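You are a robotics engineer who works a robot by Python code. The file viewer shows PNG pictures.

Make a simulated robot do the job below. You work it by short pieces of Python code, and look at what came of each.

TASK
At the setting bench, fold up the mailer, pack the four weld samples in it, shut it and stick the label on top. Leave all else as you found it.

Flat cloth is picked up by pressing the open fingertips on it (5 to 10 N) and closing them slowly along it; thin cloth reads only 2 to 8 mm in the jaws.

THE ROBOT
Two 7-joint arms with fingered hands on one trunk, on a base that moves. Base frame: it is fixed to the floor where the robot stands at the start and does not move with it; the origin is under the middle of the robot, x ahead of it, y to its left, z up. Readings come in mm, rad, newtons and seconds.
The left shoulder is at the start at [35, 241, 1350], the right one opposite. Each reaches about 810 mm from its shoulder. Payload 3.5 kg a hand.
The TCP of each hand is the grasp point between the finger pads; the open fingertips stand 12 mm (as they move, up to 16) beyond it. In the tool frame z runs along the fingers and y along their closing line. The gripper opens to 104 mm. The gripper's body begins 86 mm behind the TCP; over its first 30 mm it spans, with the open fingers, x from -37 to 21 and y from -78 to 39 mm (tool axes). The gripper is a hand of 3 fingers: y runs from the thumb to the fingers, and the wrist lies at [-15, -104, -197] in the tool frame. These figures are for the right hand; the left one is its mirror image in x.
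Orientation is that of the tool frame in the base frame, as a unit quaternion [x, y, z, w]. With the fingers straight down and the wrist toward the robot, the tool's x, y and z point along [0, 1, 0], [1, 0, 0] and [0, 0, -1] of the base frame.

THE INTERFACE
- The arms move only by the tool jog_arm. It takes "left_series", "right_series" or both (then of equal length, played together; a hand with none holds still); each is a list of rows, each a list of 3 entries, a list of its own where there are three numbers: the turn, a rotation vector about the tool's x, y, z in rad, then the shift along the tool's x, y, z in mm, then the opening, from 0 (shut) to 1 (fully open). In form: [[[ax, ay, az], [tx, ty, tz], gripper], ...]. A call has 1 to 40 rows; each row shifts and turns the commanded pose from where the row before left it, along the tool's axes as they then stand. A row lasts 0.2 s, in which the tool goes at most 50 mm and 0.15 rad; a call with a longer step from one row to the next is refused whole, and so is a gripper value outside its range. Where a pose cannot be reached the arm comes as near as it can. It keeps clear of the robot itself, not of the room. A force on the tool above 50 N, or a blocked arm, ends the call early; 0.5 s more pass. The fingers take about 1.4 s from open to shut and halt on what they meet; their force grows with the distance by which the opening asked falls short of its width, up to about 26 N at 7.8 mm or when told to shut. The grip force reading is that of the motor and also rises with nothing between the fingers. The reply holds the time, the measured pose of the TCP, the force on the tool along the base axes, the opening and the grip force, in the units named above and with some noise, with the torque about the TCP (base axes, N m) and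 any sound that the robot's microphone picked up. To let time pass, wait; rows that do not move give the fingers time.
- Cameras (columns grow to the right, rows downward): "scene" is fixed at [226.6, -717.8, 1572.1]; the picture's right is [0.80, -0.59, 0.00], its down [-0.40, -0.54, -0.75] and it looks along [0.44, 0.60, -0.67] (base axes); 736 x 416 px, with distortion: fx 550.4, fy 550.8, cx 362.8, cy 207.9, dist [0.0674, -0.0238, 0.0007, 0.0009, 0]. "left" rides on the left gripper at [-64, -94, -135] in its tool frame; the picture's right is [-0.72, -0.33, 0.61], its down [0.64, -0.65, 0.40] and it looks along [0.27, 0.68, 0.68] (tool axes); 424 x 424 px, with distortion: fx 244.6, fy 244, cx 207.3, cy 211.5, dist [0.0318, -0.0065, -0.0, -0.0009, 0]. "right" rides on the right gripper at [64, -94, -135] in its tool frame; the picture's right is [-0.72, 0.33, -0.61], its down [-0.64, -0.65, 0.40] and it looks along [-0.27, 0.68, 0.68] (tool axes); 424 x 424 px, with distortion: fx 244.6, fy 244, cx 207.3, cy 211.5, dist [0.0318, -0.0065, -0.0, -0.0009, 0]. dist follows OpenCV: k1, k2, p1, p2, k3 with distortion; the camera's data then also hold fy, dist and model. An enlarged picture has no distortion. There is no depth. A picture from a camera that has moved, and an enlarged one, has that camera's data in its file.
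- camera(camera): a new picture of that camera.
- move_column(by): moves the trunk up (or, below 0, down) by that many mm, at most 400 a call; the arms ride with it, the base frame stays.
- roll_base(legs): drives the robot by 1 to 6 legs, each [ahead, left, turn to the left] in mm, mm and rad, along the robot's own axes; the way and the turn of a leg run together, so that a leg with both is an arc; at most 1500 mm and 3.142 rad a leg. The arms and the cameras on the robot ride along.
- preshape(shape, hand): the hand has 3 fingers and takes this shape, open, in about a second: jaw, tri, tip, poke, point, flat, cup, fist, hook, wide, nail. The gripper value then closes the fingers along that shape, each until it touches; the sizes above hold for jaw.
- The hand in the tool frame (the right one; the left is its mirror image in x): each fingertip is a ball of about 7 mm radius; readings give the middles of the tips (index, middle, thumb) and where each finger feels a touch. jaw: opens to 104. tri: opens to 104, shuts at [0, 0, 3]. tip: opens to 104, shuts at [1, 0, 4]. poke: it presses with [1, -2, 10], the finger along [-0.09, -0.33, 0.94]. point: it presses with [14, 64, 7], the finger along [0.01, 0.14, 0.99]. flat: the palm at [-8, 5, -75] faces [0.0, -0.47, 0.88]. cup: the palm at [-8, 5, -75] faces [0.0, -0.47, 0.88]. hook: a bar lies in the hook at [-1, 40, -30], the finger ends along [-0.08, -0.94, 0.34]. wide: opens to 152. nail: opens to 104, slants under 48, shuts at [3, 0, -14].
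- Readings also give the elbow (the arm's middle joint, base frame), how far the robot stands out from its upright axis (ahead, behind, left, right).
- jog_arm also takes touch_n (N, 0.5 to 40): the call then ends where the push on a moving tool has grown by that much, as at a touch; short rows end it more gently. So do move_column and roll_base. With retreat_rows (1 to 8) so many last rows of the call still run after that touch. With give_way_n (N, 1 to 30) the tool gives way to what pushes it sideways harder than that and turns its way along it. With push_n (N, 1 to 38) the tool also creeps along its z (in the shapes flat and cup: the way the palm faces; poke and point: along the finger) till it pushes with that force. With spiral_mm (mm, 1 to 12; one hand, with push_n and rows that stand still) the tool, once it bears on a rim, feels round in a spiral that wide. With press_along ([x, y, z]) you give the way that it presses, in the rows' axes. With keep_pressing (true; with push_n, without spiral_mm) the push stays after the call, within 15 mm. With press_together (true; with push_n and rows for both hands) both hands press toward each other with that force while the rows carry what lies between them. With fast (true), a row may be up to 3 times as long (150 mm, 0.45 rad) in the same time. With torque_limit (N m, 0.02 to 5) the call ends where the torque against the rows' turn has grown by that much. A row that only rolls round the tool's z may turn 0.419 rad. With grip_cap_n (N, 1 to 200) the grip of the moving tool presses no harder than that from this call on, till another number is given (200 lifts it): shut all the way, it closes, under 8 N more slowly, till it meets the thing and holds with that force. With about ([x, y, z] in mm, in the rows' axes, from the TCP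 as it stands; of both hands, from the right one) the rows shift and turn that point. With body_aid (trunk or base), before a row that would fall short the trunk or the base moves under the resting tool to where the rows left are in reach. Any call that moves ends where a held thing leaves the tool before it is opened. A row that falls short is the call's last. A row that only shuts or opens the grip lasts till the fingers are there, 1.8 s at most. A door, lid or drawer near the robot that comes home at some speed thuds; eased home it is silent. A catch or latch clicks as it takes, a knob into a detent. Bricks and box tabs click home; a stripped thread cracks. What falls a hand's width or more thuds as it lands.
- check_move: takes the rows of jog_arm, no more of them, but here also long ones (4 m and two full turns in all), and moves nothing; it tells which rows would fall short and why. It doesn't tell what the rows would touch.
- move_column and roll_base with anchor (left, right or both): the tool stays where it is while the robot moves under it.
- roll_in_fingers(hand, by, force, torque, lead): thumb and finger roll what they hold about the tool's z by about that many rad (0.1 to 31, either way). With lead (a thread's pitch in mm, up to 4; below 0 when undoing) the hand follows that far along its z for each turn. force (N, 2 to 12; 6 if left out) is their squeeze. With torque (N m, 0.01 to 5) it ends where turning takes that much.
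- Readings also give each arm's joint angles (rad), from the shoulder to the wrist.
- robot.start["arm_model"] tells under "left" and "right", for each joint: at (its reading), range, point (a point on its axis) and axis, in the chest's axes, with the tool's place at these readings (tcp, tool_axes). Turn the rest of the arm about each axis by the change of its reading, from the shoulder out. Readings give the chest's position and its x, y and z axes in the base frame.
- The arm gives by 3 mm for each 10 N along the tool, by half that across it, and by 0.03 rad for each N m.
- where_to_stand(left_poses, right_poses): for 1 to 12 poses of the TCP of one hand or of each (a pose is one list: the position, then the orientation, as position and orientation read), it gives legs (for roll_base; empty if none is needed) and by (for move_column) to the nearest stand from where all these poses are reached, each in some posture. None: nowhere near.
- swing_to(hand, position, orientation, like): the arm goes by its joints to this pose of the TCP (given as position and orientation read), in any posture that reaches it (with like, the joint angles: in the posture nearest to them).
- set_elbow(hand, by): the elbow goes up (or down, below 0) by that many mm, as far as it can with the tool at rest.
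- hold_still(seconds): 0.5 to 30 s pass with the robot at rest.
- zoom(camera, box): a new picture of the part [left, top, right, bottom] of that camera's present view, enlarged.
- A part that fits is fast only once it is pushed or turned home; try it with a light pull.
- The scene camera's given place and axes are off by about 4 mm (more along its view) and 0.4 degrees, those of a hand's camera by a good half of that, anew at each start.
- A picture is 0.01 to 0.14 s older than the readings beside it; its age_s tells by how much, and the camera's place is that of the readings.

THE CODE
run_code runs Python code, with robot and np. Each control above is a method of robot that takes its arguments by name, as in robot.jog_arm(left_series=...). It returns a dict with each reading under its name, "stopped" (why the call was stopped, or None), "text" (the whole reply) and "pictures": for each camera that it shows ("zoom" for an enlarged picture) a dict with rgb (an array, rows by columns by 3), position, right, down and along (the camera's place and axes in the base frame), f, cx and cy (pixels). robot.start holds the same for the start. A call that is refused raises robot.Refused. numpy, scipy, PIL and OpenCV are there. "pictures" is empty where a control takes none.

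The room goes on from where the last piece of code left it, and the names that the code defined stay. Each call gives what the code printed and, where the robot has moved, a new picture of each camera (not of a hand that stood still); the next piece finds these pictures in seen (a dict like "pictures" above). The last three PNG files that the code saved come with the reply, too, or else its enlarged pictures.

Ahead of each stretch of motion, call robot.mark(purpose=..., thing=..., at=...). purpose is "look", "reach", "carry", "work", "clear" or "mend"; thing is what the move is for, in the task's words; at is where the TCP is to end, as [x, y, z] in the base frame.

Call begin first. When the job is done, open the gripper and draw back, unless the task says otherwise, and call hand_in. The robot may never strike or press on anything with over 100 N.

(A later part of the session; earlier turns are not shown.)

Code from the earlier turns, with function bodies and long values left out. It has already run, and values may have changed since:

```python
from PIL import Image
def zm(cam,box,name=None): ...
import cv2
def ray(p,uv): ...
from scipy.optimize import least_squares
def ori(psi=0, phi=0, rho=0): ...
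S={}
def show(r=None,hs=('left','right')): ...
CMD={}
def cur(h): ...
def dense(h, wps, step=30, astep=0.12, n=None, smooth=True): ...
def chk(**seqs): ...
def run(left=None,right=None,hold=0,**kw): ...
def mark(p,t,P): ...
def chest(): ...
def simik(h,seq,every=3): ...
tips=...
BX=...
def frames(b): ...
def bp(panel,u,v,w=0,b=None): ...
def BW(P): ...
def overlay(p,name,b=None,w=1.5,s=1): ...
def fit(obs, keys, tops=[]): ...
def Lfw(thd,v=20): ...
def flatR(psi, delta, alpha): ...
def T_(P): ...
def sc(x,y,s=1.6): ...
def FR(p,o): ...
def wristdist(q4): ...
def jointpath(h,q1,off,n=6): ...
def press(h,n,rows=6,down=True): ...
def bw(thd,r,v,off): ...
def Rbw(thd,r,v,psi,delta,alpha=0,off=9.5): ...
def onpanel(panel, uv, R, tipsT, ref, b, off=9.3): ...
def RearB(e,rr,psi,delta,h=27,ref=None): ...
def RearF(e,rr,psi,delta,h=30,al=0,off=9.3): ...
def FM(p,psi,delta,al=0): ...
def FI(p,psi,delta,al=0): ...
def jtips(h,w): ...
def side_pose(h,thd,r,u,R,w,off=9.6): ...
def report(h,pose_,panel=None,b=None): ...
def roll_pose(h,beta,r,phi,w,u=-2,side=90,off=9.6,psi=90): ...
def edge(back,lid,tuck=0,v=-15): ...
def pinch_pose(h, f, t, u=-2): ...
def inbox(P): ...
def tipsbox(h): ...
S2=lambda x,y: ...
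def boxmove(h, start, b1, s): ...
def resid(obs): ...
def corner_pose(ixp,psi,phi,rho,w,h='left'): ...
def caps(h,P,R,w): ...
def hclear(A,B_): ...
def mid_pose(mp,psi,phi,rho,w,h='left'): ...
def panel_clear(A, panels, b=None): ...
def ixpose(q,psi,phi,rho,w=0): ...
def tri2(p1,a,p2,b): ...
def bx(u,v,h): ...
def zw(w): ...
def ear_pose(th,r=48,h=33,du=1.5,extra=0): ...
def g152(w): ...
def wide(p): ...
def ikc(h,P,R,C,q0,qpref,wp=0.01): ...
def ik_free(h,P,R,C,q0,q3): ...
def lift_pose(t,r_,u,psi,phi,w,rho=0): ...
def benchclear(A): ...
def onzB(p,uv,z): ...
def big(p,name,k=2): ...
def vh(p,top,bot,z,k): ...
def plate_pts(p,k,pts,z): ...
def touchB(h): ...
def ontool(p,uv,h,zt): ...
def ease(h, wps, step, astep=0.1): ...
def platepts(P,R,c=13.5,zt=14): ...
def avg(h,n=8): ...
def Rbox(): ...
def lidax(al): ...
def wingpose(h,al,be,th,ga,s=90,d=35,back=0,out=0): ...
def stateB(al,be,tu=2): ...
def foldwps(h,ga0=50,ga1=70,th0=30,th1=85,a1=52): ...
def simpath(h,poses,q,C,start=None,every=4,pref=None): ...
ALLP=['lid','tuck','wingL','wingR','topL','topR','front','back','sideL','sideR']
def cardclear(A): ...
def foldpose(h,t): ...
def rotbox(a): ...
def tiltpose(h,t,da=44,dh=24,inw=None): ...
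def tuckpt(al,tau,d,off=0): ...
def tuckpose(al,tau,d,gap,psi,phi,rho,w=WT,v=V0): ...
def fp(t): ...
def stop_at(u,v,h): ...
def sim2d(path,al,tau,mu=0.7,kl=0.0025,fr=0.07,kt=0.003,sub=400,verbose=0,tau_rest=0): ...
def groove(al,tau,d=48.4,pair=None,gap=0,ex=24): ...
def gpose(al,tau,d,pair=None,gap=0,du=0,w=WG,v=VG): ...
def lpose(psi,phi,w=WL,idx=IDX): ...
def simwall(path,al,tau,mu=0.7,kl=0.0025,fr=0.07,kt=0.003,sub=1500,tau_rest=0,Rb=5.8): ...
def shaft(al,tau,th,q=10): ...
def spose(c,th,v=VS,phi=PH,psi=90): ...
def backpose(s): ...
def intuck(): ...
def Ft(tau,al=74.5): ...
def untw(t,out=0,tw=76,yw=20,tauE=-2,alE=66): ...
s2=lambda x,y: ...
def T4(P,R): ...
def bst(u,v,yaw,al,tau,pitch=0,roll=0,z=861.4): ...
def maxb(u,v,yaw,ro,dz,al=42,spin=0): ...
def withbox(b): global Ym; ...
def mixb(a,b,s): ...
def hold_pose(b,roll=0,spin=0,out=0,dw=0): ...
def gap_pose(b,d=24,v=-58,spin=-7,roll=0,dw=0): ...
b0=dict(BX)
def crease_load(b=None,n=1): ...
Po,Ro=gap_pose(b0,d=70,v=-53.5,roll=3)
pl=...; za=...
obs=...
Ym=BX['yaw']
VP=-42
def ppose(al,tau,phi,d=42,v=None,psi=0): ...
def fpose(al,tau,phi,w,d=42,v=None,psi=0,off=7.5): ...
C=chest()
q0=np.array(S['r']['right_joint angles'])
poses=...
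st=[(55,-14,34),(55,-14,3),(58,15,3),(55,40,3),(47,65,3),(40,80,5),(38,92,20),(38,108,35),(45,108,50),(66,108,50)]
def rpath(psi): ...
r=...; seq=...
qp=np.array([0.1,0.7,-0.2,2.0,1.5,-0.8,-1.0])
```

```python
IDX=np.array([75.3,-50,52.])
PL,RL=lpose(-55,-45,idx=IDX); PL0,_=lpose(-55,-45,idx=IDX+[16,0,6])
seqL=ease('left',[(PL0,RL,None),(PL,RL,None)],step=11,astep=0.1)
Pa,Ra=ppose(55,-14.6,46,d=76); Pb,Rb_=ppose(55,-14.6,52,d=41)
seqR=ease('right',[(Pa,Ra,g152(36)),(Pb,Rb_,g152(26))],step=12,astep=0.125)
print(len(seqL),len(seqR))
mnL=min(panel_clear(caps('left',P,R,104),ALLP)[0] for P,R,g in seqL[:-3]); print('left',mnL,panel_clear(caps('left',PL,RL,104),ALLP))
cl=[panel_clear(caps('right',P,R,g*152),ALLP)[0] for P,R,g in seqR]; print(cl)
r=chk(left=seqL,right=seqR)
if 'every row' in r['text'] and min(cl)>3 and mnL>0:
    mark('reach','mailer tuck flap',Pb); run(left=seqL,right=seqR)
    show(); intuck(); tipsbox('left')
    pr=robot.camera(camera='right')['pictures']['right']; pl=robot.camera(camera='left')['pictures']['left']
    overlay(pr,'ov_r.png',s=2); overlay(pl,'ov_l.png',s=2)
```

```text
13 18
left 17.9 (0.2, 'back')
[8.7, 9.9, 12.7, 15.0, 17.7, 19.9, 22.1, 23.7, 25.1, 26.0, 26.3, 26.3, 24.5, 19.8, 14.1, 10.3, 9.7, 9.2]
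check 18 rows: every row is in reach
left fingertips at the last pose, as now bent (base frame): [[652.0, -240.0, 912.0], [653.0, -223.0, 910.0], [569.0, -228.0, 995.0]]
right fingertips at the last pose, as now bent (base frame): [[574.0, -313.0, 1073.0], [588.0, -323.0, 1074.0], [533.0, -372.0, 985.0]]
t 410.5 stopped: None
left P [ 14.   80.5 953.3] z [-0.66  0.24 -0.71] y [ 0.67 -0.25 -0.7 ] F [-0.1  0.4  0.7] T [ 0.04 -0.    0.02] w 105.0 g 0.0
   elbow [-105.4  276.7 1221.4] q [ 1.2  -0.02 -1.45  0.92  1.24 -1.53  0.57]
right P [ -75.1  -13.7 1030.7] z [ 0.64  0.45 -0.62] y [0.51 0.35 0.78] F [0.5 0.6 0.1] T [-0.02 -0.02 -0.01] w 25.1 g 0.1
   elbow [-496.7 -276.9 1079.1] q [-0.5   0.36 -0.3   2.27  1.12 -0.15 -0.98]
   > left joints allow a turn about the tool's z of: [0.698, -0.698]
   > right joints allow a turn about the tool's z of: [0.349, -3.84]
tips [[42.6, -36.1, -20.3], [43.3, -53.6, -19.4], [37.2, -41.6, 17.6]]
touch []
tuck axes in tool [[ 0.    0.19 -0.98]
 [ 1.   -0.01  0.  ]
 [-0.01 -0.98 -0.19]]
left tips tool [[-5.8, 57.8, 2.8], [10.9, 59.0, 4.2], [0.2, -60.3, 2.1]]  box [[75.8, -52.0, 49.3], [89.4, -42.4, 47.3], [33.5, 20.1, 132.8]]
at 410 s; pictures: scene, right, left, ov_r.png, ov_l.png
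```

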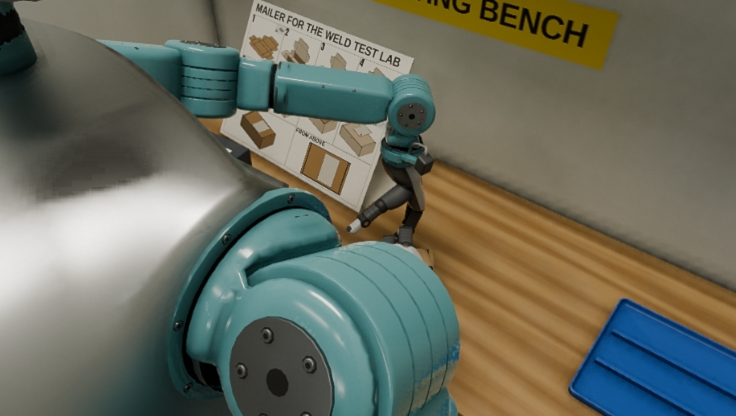

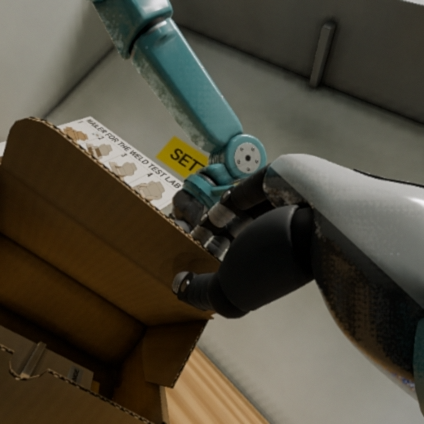

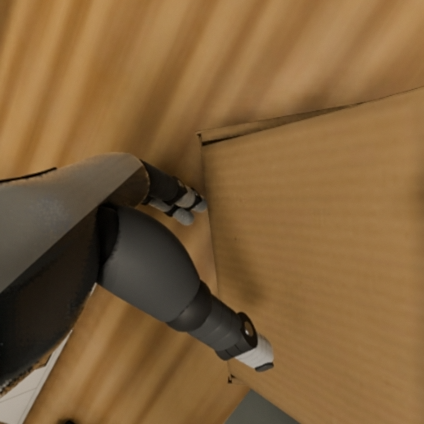

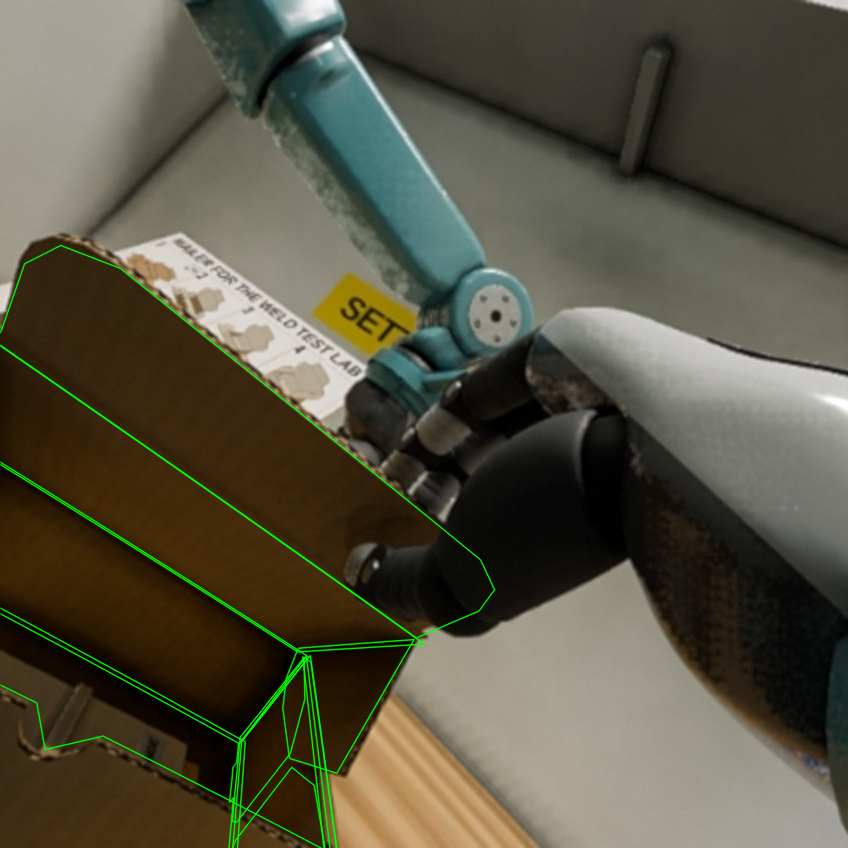

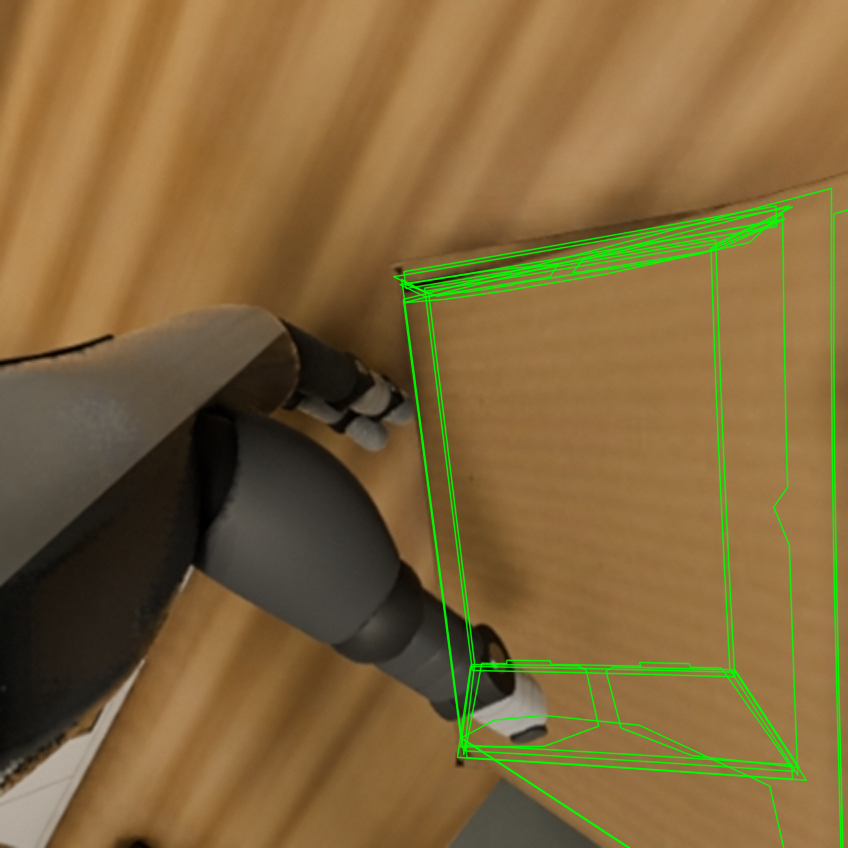

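```python
P1,R1=ppose(57,18,86,d=41)
mark('work','mailer tuck flap',P1)
Pc,Rc=CMD['right']
run(right=[(Pc,Rc,0.0)],grip_cap_n=9)
show(hs=('right',)); intuck(); tipsbox('right')
seq=ease('right',[(*ppose(56,-6,72,d=41),0),(*ppose(57,5,84,d=41),0),(P1,R1,0)],step=6,astep=0.08)
r=chk(right=seq)
if 'every row' in r['text'] and isinstance(S['r'].get('right_touch'),list):
    run(right=seq)
    BX.update(lid=56.5,tuck=18)
    show(); intuck(); tipsbox('right'); tipsbox('left'); crease_load()
    pr=robot.camera(camera='right')['pictures']['right']; pl=robot.camera(camera='left')['pictures']['left']
    overlay(pr,'ov_r.png',s=2); overlay(pl,'ov_l.png',s=2)
```

```text
t 412.0 stopped: None
right P [ -75.   -13.5 1030.8] z [ 0.64  0.45 -0.62] y [0.51 0.35 0.79] F [ 0.3 -0.4  0.3] T [-0.01  0.    0.03] w 0.1 g 8.9
   elbow [-497.6 -274.9 1080.9] q [-0.5   0.36 -0.3   2.27  1.12 -0.16 -0.98]
   > left_mean force: [-0.08, 0.17, -0.01]
   > right_mean force: [0.0, -0.17, 0.12]
   > right_touch: [[6.3, 1.4, 2.5], [-11.3, 1.1, 5.1], [-0.2, -3.4, 3.8]]
   > right joints allow a turn about the tool's z of: [0.349, -3.84]
tips [[40.7, -36.2, -6.4], [40.8, -52.8, -6.9], [38.1, -42.3, 7.0]]
touch [[41.3, -35.8, -2.3], [38.6, -53.4, -2.3], [39.1, -42.3, 2.2]]
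tuck axes in tool [[ 0.    0.19 -0.98]
 [ 1.   -0.01  0.  ]
 [-0.01 -0.98 -0.19]]
right tips tool [[5.9, 5.3, 3.8], [-10.7, 6.0, 3.8], [-0.3, -8.3, 3.9]]  box [[-62.2, -36.2, 171.3], [-61.8, -52.8, 171.7], [-70.6, -42.3, 160.5]]
   touch box [[-65.6, -35.8, 169.0], [-63.8, -53.4, 167.0], [-67.6, -42.3, 164.4]]
check 11 rows: every row is in reach
right fingertips at the last pose, as now bent (base frame): [[543.0, -351.0, 1012.0], [556.0, -362.0, 1012.0], [546.0, -357.0, 998.0]]
t 414.5 stopped: None
left P [ 13.7  80.5 953.4] z [-0.66  0.24 -0.71] y [ 0.67 -0.25 -0.7 ] F [-1.4  1.3  0. ] T [-0.03 -0.   -0.03] w 105.0 g 0.1
   elbow [-105.4  276.7 1221.4] q [ 1.2  -0.02 -1.45  0.92  1.24 -1.53  0.57]
right P [ -88.9  -22.9 1006.6] z [ 0.81  0.58 -0.07] y [0.06 0.04 1.  ] F [-2.1 -1.9  1.7] T [-0.07  0.03  0.01] w 0.1 g 9.1
   elbow [-380.3 -333.2 1081.3] q [-0.05  0.63 -1.    1.61  0.62  1.16 -0.34]
   > right_touch: [[6.2, 1.2, 1.4], [-11.4, 1.5, 2.6], [-0.1, -1.2, 5.5]]
   > right joints allow a turn about the tool's z of: [1.92, -3.491]
tips [[42.4, -35.7, -7.2], [42.2, -52.7, -8.2], [39.8, -41.5, 6.2]]
touch [[43.5, -35.6, -1.6], [42.3, -53.2, -2.0], [39.0, -41.9, 0.0]]
tuck axes in tool [[ 0.    0.19 -0.98]
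 [ 1.   -0.01  0.  ]
 [-0.01 -0.98 -0.19]]
right tips tool [[6.1, 6.5, 3.5], [-10.9, 7.5, 3.9], [0.2, -7.1, 3.6]]  box [[-81.3, -35.7, 151.5], [-80.8, -52.7, 152.3], [-82.2, -41.5, 137.9]]
   touch box [[-83.8, -35.6, 146.3], [-82.5, -53.2, 146.4], [-79.8, -41.9, 143.6]]
left tips tool [[-5.8, 57.8, 2.8], [10.9, 59.0, 4.2], [0.2, -60.3, 2.1]]  box [[75.6, -51.8, 49.4], [89.2, -42.2, 47.4], [33.2, 20.3, 132.9]]
F in flap (d,v,w) [ 3.2 -0.3 -0.9] M crease (back +) 0.109 M hinge (open +) 0.096
at 415 s; pictures: scene, right, ov_r.png, ov_l.png
```

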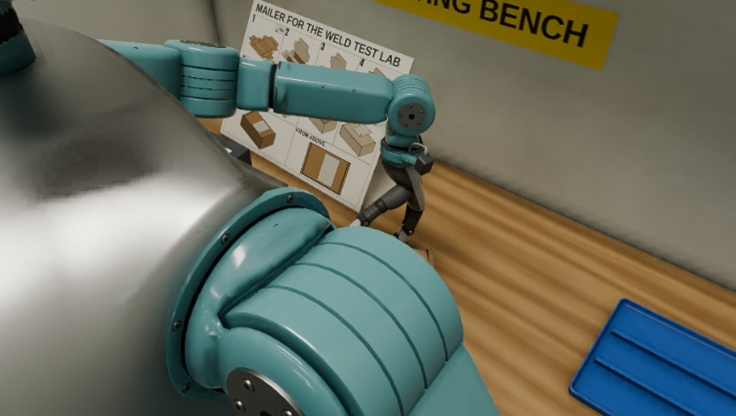

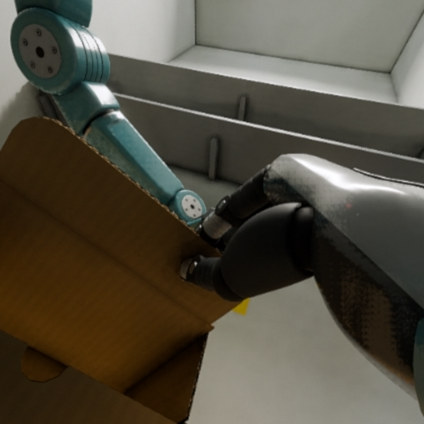

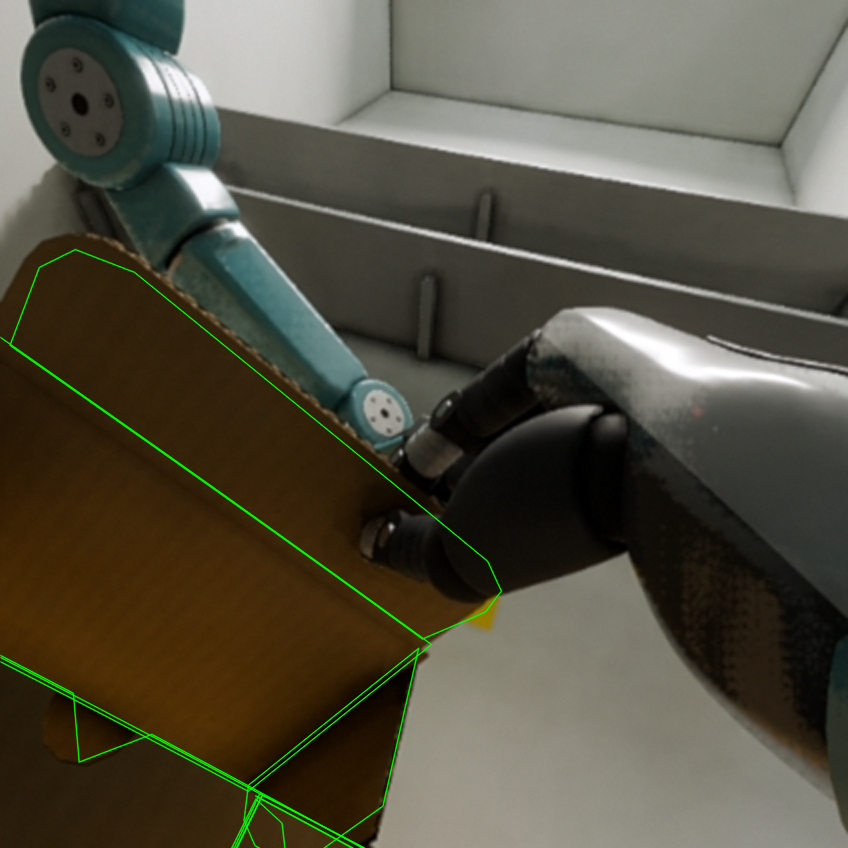

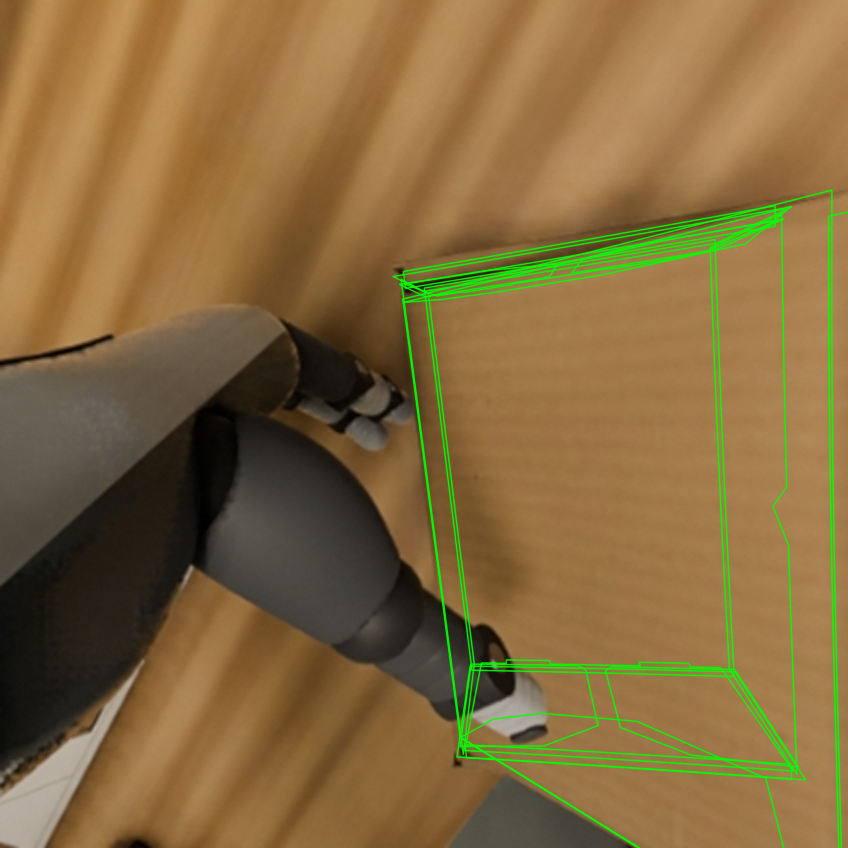

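```python
def fit_lines(pts,lines,keys):
    # pts as for fit; lines: (picture, pixel, panel, point a, point b): the pixel lies on the edge a-b
    def f(x):
        b=dict(BX); b.update(zip(keys,x)); o=[]
        for p,uv,pn,q in pts:
            X=BW(bp(pn,*q,b=b))[0]; a,d=ray(p,uv); o+=list(np.cross(X-a,d))
        for p,uv,pn,qa,qb in lines:
            A_=BW(bp(pn,*qa,b=b))[0]; B_=BW(bp(pn,*qb,b=b))[0]; a,d=ray(p,uv); n=np.cross(B_-A_,d); o.append((A_-a)@n/np.linalg.norm(n))
        return np.array(o)
    s=least_squares(f,[BX[k] for k in keys]); BX.update(zip(keys,[float(x) for x in s.x]))
    print({k:round(BX[k],1) for k in keys},'rms',round(float(np.sqrt(np.mean(s.fun**2))),2),'max',round(float(np.abs(s.fun).max()),2))
fit_lines([(pr,s2(428,655),'lid',(259.5,-97.5,0))],[(pr,s2(200,484),'lid',(259.5,-97,1.5),(259.5,97,1.5)),(pr,s2(270,365),'tuck',(317,-70,0),(317,70,0)),(pr,s2(160,278),'tuck',(317,-70,0),(317,70,0))],['lid','tuck'])
intuck()
P2,R2=ppose(50,58,88,d=41)
seq=ease('right',[(*ppose(56,34,88,d=41),0),(P2,R2,0)],step=4,astep=0.08)
r=chk(right=seq)
if 'every row' in r['text'] and BX['tuck']>6:
    mark('work','mailer tuck flap',P2)
    run(right=seq,touch_n=14)
    BX.update(lid=49.5,tuck=58)
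    show(); intuck(); tipsbox('right'); tipsbox('left'); crease_load()
    pr=robot.camera(camera='right')['pictures']['right']; pl=robot.camera(camera='left')['pictures']['left']
    overlay(pr,'ov_r.png',s=2); overlay(pl,'ov_l.png',s=2)
```

```text
{'lid': 58.8, 'tuck': 7.5} rms 1.05 max 1.61
tips [[42.2, -35.7, -6.4], [42.1, -52.7, -7.4], [37.7, -41.5, 6.5]]
touch [[42.5, -35.6, -0.7], [41.4, -53.2, -1.3], [37.8, -41.9, 0.3]]
tuck axes in tool [[ 0.    0.32 -0.95]
 [ 1.   -0.01  0.  ]
 [-0.   -0.95 -0.32]]
check 7 rows: every row is in reach
right fingertips at the last pose, as now bent (base frame): [[549.0, -344.0, 1002.0], [562.0, -354.0, 1002.0], [553.0, -349.0, 988.0]]
t 416.4 stopped: None
left P [ 16.2  82.2 955.2] z [-0.65  0.24 -0.72] y [ 0.68 -0.23 -0.7 ] F [5.  4.4 1.6] T [ 0.15 -0.31  0.24] w 104.8 g 0.2
   elbow [-105.7  273.  1221.7] q [ 1.2  -0.02 -1.45  0.92  1.23 -1.52  0.58]
right P [-84.1 -16.5 995.2] z [ 0.82  0.58 -0.04] y [0.04 0.02 1.  ] F [-7.9 -6.9  4.8] T [-0.05  0.04  0.  ] w 0.1 g 9.3
   elbow [-374.5 -319.1 1071.6] q [-0.01  0.57 -1.02  1.5   0.58  1.23 -0.3 ]
   > left_touch: [[-8.4, 58.9, 4.1], -, -]
   > right_touch: [[6.0, 3.2, 1.5], [-11.6, 2.3, 2.8], [0.4, -2.7, 4.6]]
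   > right joints allow a turn about the tool's z of: [2.967, -5.061]
tips [[41.0, -33.2, -6.9], [39.6, -51.2, -7.3], [45.6, -39.1, 5.9]]
touch [[44.0, -33.3, -4.5], [43.1, -50.9, -3.2], [43.2, -38.9, 2.1]]
tuck axes in tool [[ 0.   -0.35 -0.94]
 [ 1.   -0.    0.  ]
 [-0.01 -0.94  0.35]]
right tips tool [[6.1, 6.5, 3.5], [-11.9, 7.4, 4.6], [0.2, -7.1, 3.6]]  box [[-73.9, -33.2, 140.2], [-72.7, -51.2, 140.9], [-74.3, -39.1, 126.6]]
   touch box [[-76.0, -33.3, 137.0], [-74.7, -50.9, 135.9], [-73.1, -38.9, 130.9]]
left tips tool [[-3.9, 61.3, 1.9], [10.9, 59.0, 4.2], [0.0, -60.2, 0.8]]  box [[83.0, -53.2, 49.7], [93.1, -42.0, 49.8], [35.6, 19.1, 135.1]]
   touch box [[77.4, -53.2, 49.8], None, None]
F in flap (d,v,w) [ 8.4 -1.1 -7.8] M crease (back +) 0.405 M hinge (open +) 0.013
at 416 s; pictures: scene, right, ov_r.png, ov_l.png
```

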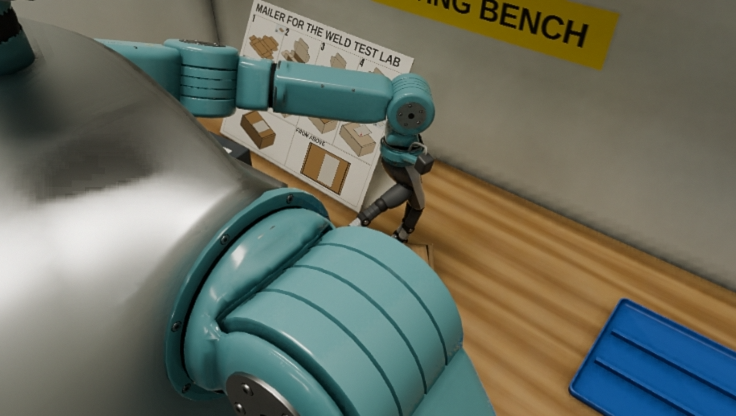

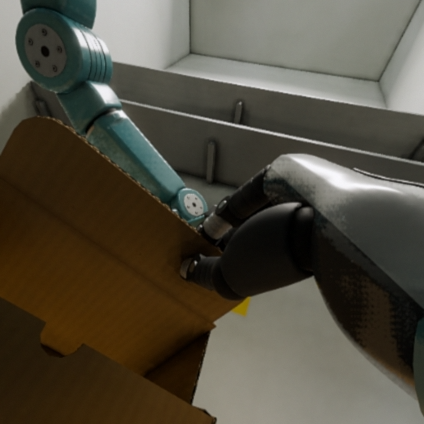

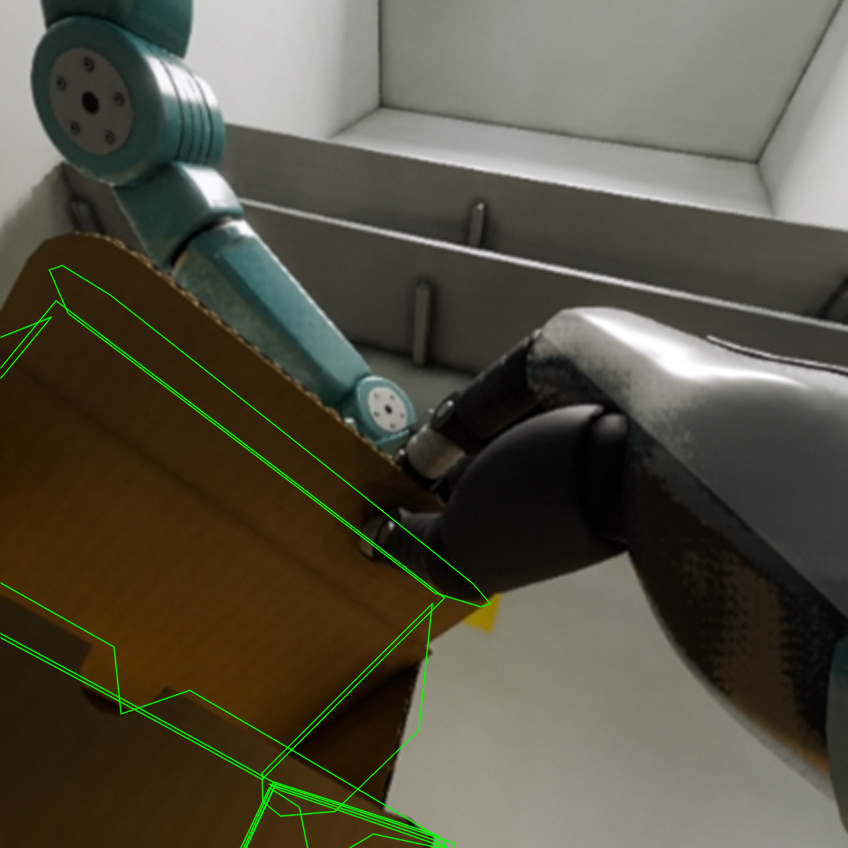

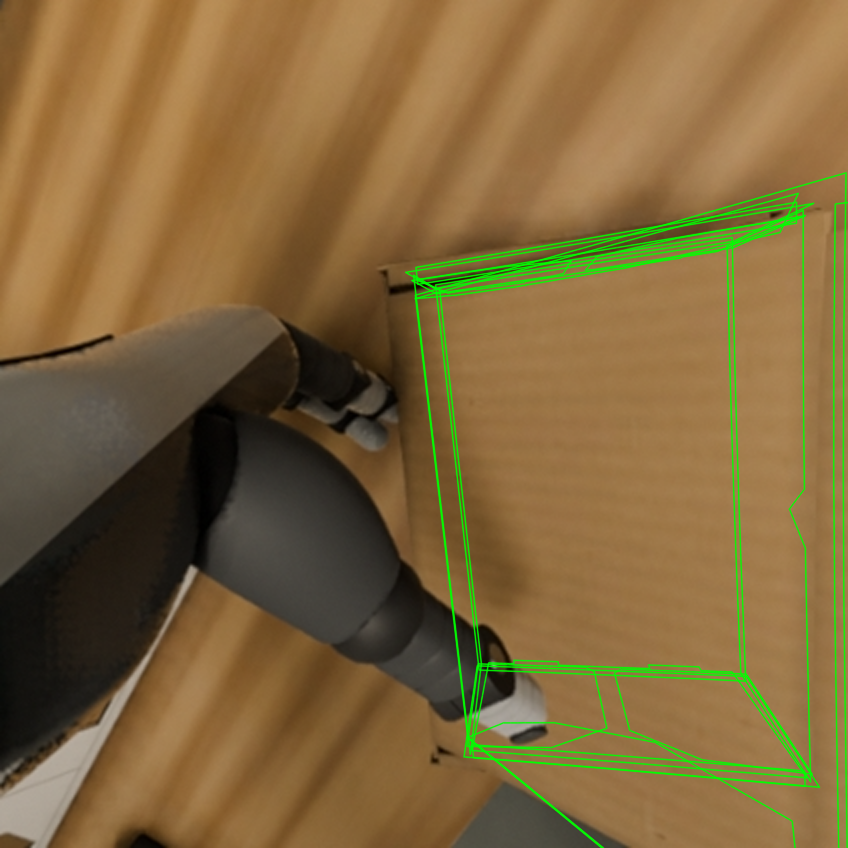

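```python
def shiftbox(du):
    BX['u']+=du*np.cos(np.radians(BX['yaw'])); BX['v']+=du*np.sin(np.radians(BX['yaw']))
shiftbox(4); BX.update(lid=61,tuck=8)
print('cmd in box',inbox(CMD['right'][0]),'meas',inbox(cur('right')[0]))
wps=[(*ppose(59,16,91,d=40),0),(*ppose(52,26,96,d=40),0),(*ppose(45,37,99,d=40),0),(*ppose(38,48,101,d=40),0)]
for w in wps: print(inbox(w[0]),benchclear(caps('right',w[0],w[1],3)))
seq=ease('right',wps,step=7,astep=0.06)
nxt=[(*ppose(42,72,99,d=40),0),(*fpose(45,92,92,20,d=40),g152(20)),(*fpose(45,108,65,35,d=40),g152(35))]
for w,st in zip(nxt,[(42,72,3),(45,92,20),(45,108,35)]):
    A=caps('right',w[0],w[1],st[2]); print(inbox(w[0]),benchclear(A),panel_clear(A,['front'],stateB(st[0],90,st[1])))
allseq=dense('right',wps+nxt,step=14,astep=0.12)
r=chk(right=allseq); simik('right',allseq,every=2)
```

```text
cmd in box [-79.  -41.  133.7] meas [-81.6 -39.3 133.8]
[-86.4 -41.  140. ] 75.5
[-78.  -41.  150.7] 63.4
[-67.9 -41.  159.6] 53.0
[-56.4 -41.  167.2] 42.7
[-60.  -41.  142.5] 39.1 (38.4, 'front')
[-61.1 -41.  113.3] 41.1 (12.3, 'front')
[-63.8 -41.  101.8] 68.2 (8.8, 'front')
check 12 rows: every row is in reach
right fingertips at the last pose, as now bent (base frame): [[560.0, -330.0, 968.0], [574.0, -341.0, 967.0], [560.0, -339.0, 956.0]]
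0 [ -86.3  -20.1 1004.1] [ 0.    0.55 -1.02  1.46  0.55  1.32 -0.28] elb [-368.2 -313.1 1070.6] wr [-235.3 -143.5  891.8] 0.0 0.0
2 [ -69.5   -8.3 1023.1] [ 0.08  0.47 -1.02  1.37  0.52  1.41 -0.25] elb [-348.3 -290.  1061.3] wr [-205.9 -122.8  887.7] 0.0 0.0
4 [ -64.4   -4.6 1014.9] [ 0.1   0.43 -1.02  1.3   0.51  1.44 -0.23] elb [-342.4 -280.  1058. ] wr [-200.2 -118.8  878.7] 0.0 0.0
6 [-66.1  -5.8 983.7] [ 0.09  0.42 -1.04  1.23  0.52  1.42 -0.22] elb [-345.5 -277.3 1056.7] wr [-210.9 -126.3  863.2] 0.0 0.0
8 [-67.   -6.5 969.6] [ 0.03  0.51 -1.03  1.4   0.59  1.2  -0.28] elb [-361.  -302.8 1065.9] wr [-226.8 -137.5  884.2] 0.0 0.0
10 [-68.   -7.2 964. ] [-0.05  0.62 -0.97  1.65  0.72  0.87 -0.4 ] elb [-380.1 -332.8 1081.5] wr [-239.3 -146.3  927.4] 0.0 0.0
11 [-68.6  -7.6 963.2] [-0.1   0.66 -0.91  1.77  0.8   0.7  -0.49] elb [-390.8 -342.5 1088.1] wr [-242.1 -148.3  951.9] 0.0 0.0
at 416 s; pictures: scene
```

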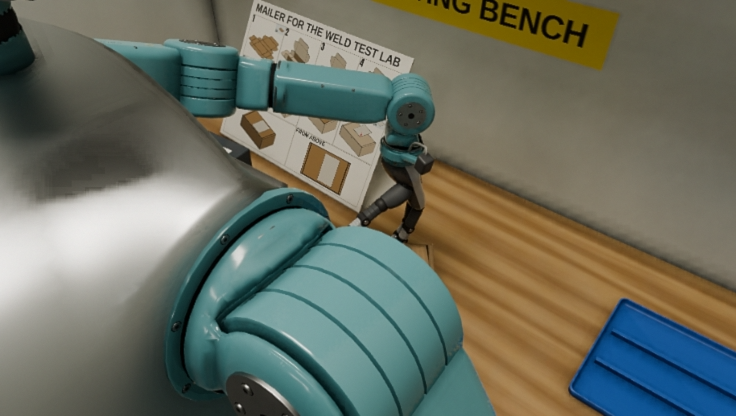

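```python
wps=[(*ppose(59,17,94,d=40),0),(*ppose(52,30,101,d=40),0),(*ppose(45,42,106,d=40),0),(*ppose(39,53,110,d=40),0)]
print([benchclear(caps('right',w[0],w[1],3)) for w in wps])
seq=ease('right',wps,step=6,astep=0.06)
r=chk(right=seq)
if 'every row' in r['text']:
    mark('work','mailer tuck flap',wps[-1][0])
    run(right=seq,grip_cap_n=12)
    BX.update(lid=38.5,tuck=53)
    show(); intuck(); tipsbox('right'); tipsbox('left'); crease_load()
    pr=robot.camera(camera='right')['pictures']['right']; pl=robot.camera(camera='left')['pictures']['left']
    overlay(pr,'ov_r.png',s=2); overlay(pl,'ov_l.png',s=2)
```

```text
[67.9, 49.4, 32.6, 16.4]
check 10 rows: every row is in reach
right fingertips at the last pose, as now bent (base frame): [[561.0, -330.0, 1030.0], [575.0, -340.0, 1031.0], [568.0, -330.0, 1017.0]]
t 418.9 stopped: None
left P [ 16.3  80.8 953.8] z [-0.66  0.23 -0.72] y [ 0.68 -0.24 -0.7 ] F [ 6.3  1.8 -1.4] T [ 0.09 -0.21  0.15] w 101.8 g 0.2
   elbow [-104.9  275.6 1221.2] q [ 1.2  -0.02 -1.45  0.92  1.23 -1.52  0.57]
right P [ -66.    -5.9 1022.9] z [0.77 0.54 0.34] y [-0.27 -0.2   0.94] F [-6.2 -3.8  4.2] T [-0.05  0.02  0.01] w 0.8 g 11.6
   elbow [-321.7 -248.2 1047.7] q [ 0.16  0.32 -1.02  1.1   0.46  1.66 -0.17]
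   > left_touch: [[-9.1, 48.6, 6.4], -, -]
   > right_touch: [[5.1, 3.2, 2.2], [-10.1, 2.9, 2.2], [0.1, -1.1, 3.9]]
   > right joints allow a turn about the tool's z of: [5.76, -5.934]
tips [[44.3, -35.3, -6.7], [44.0, -52.3, -6.9], [42.5, -41.0, 5.8]]
touch [[44.6, -36.0, -3.2], [44.5, -51.2, -2.8], [41.7, -41.0, 0.4]]
tuck axes in tool [[ 0.    0.3  -0.95]
 [ 1.   -0.   -0.  ]
 [-0.   -0.95 -0.3 ]]
right tips tool [[5.9, 6.5, 3.5], [-11.1, 6.6, 3.9], [0.1, -6.0, 1.4]]  box [[-59.6, -35.3, 168.8], [-59.2, -52.3, 169.0], [-57.4, -41.0, 156.3]]
   touch box [[-59.7, -36.0, 165.3], [-59.6, -51.2, 164.9], [-56.7, -41.0, 161.8]]
left tips tool [[-5.9, 51.0, 5.3], [10.9, 59.0, 4.2], [0.2, -60.2, 1.9]]  box [[70.6, -47.8, 53.1], [88.1, -43.4, 48.2], [30.9, 18.9, 133.0]]
   touch box [[66.6, -47.6, 53.9], None, None]
F in flap (d,v,w) [ 7.1  0.5 -4.5] M crease (back +) 0.253 M hinge (open +) -0.137
at 419 s; pictures: scene, right, left, ov_r.png, ov_l.png
```

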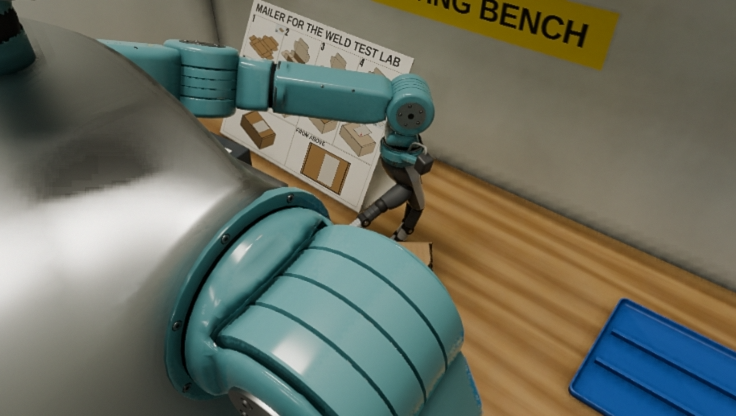

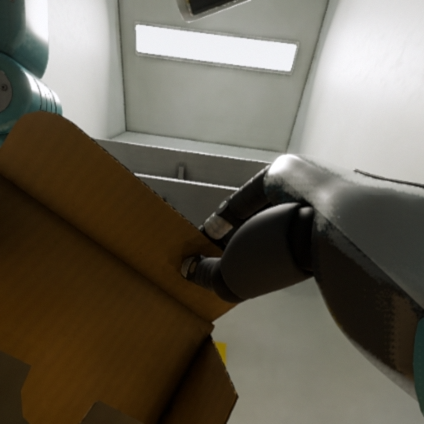

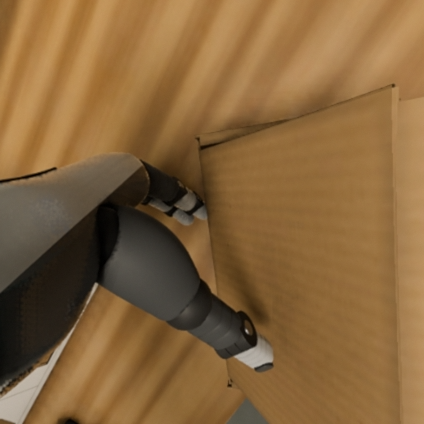

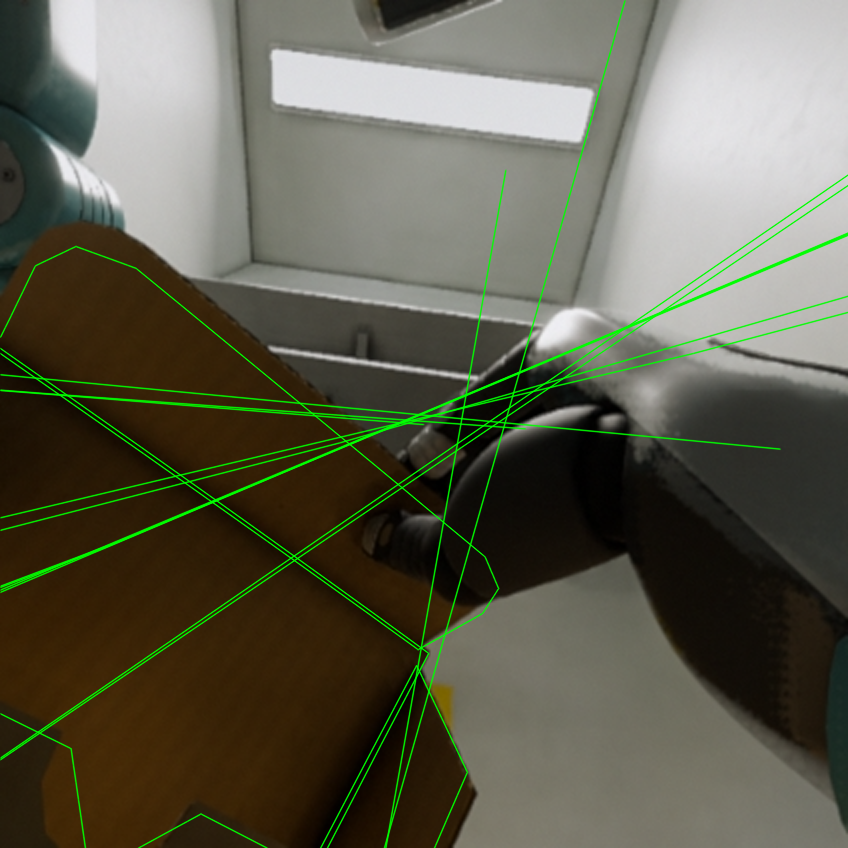

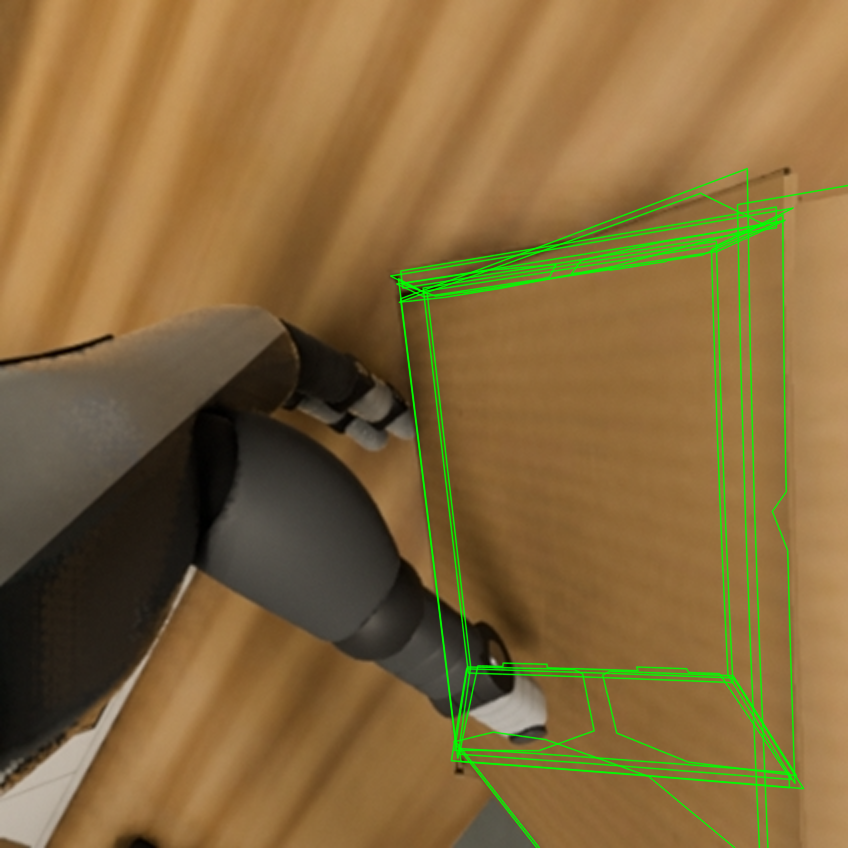

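```python
zl=zm('left',[160,60,424,324]); big(zl,'zl.png',2)
zr=zm('right',[0,100,324,424]); im=np.asarray(zr['rgb']).astype(float); im=255*(im/255)**0.55; Image.fromarray(cv2.resize(im.astype(np.uint8),None,fx=2,fy=2,interpolation=cv2.INTER_CUBIC)).save('zr.png')
Bsave=dict(BX)
pts=[(pl,s2(787,171),'lid',(258,-98,-1.5)),(pl,s2(398,277),'back',(130,-106.5,0)),(pl,s2(459,771),'back',(130,106.5,0)),(pr,s2(428,655),'lid',(259.5,-97.5,0)),(pr,s2(477,792),'wingR',(234,-151,0))]
lines=[(pl,s2(800,600),'lid',(259.5,-97,-1.5),(259.5,97,-1.5)),(pr,s2(270,352),'tuck',(317,-70,0),(317,70,0)),(pr,s2(160,261),'tuck',(317,-70,0),(317,70,0)),(pr,s2(200,487),'lid',(259.5,-97,1.5),(259.5,97,1.5)),
       (pr,s2(25,712),'front',(-129.5,-100,0),(-129.5,100,0)),(pr,s2(235,822),'front',(-129.5,-100,0),(-129.5,100,0))]
fit_lines(pts,lines,['u','v','z','yaw','pitch','lid','tuck'])
print(Bsave['u'],Bsave['v']); intuck(); crease_load()
```

```text
{'u': -42.3, 'v': 64.1, 'z': 861.9, 'yaw': 35.2, 'pitch': 0.4, 'lid': 42.2, 'tuck': 48.3} rms 1.1 max 2.5
-40.00031460747064 62.635043579125636
tips [[35.6, -37.7, -11.3], [35.3, -54.7, -11.5], [33.7, -43.4, 1.2]]
touch [[35.8, -38.5, -7.8], [35.7, -53.7, -7.5], [32.9, -43.5, -4.2]]
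tuck axes in tool [[ 0.    0.31 -0.95]
 [ 1.   -0.   -0.  ]
 [-0.   -0.95 -0.31]]
F in flap (d,v,w) [ 7.2  0.5 -4.4] M crease (back +) 0.178 M hinge (open +) -0.142
at 419 s; pictures: zl.png, zr.png
```

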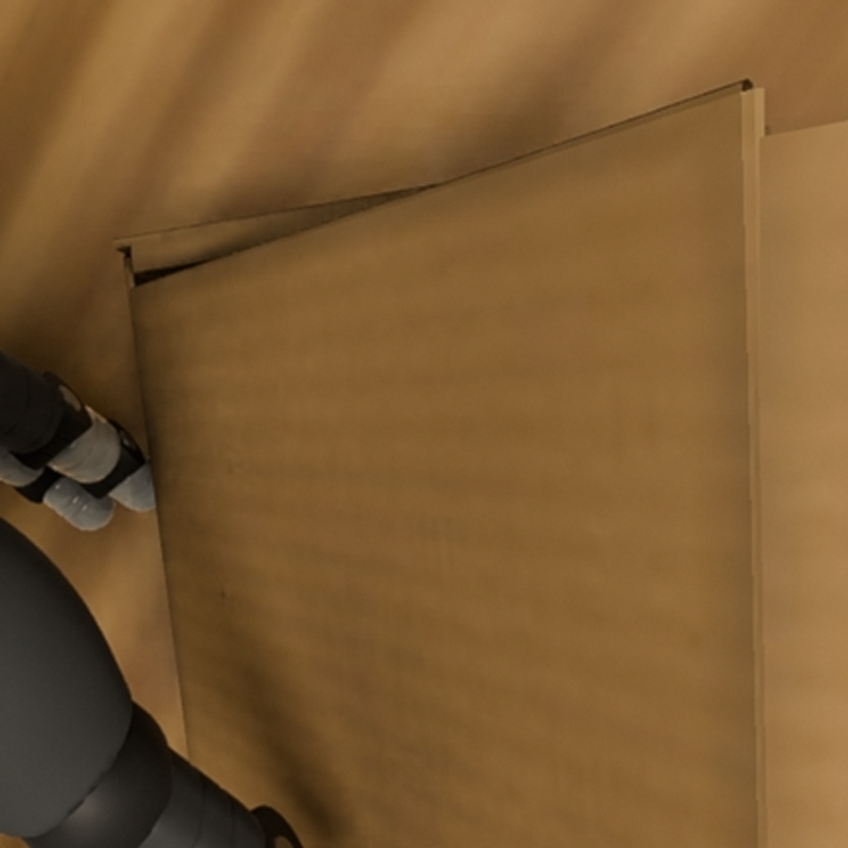

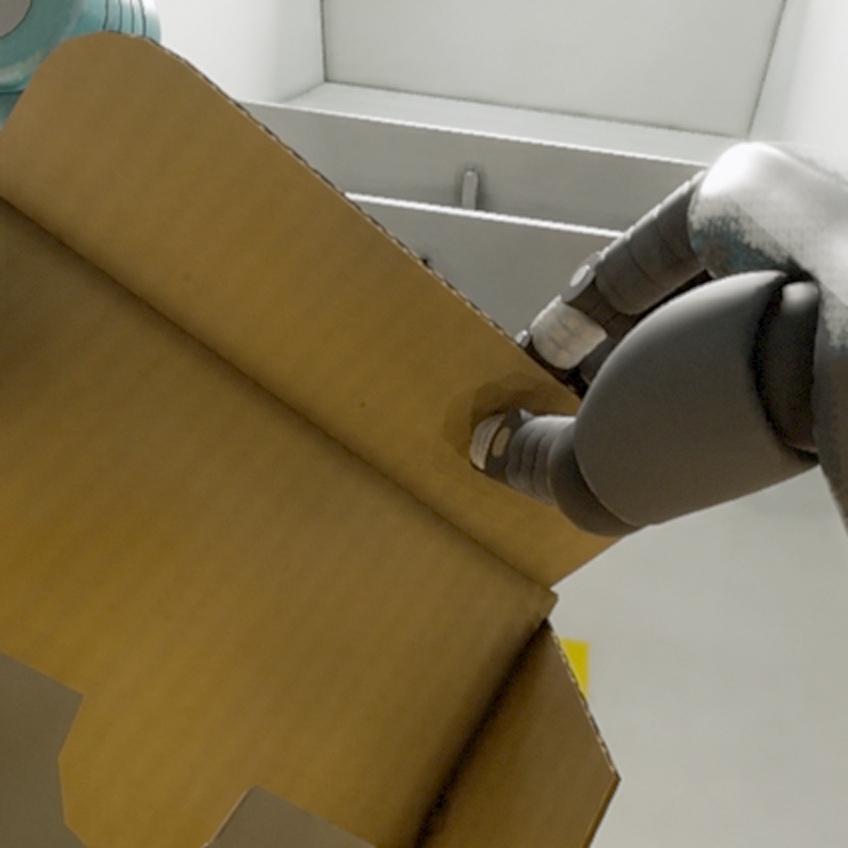

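```python
def fit_all(pts,lines,cons,keys):
    # cons: (point in bench frame, panel, wanted w, weight)
    def f(x):
        b=dict(BX); b.update(zip(keys,x)); o=[]; F=frames(b)
        for p,uv,pn,q in pts:
            X=BW(bp(pn,*q,b=b))[0]; a,d=ray(p,uv); o+=list(np.cross(X-a,d))
        for p,uv,pn,qa,qb in lines:
            A_=BW(bp(pn,*qa,b=b))[0]; B_=BW(bp(pn,*qb,b=b))[0]; a,d=ray(p,uv); n=np.cross(B_-A_,d); o.append((A_-a)@n/np.linalg.norm(n))
        for P,pn,w,k in cons: o.append(k*((np.linalg.inv(F[pn])@np.r_[P,1])[2]-w))
        return np.array(o)
    s=least_squares(f,[BX[k] for k in keys]); BX.update(zip(keys,[float(x) for x in s.x]))
    print({k:round(BX[k],1) for k in keys},'rms',round(float(np.sqrt(np.mean(s.fun**2))),2),'max',round(float(np.abs(s.fun).max()),2)); return s.fun
BX.update(z=861.4,pitch=0)
tr=tips('right'); mid=(tr[0]+tr[1])/4+tr[2]/2
res=fit_all(pts,lines,[(mid,'tuck',0,3)],['u','v','yaw','lid','tuck']); print(res.round(1))
intuck(); crease_load(); tipsbox('left'); print('cmd',inbox(CMD['right'][0]),'meas',inbox(cur('right')[0]))
```

```text
{'u': -42.6, 'v': 63.7, 'yaw': 34.8, 'lid': 41.5, 'tuck': 43.2} rms 1.32 max 2.84
[-2.8  0.9 -0.1 -0.2 -1.1 -0.1  1.   2.   0.9 -1.5  1.4  1.7  0.1  1.2 -0.5 -2.8 -1.4 -1.6 -0.9  0.1 -0.2 -0.7]
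tips [[38.4, -38.0, -6.3], [37.9, -55.0, -6.5], [35.1, -43.7, 6.0]]
touch [[38.2, -38.8, -2.8], [38.0, -54.0, -2.4], [34.8, -43.7, 0.5]]
tuck axes in tool [[ 0.01  0.41 -0.91]
 [ 1.   -0.01  0.  ]
 [-0.   -0.91 -0.41]]
F in flap (d,v,w) [ 7.6  0.4 -3.6] M crease (back +) 0.192 M hinge (open +) -0.145
left tips tool [[-5.9, 51.0, 5.3], [10.9, 59.0, 4.2], [0.2, -60.2, 1.9]]  box [[72.5, -49.8, 53.1], [89.9, -45.3, 48.2], [32.4, 16.6, 133.0]]
   touch box [[68.4, -49.7, 53.9], None, None]
cmd [-56.3 -43.7 161.1] meas [-58.9 -43.8 161.5]
at 419 s; pictures: none, as the robot has not moved
```

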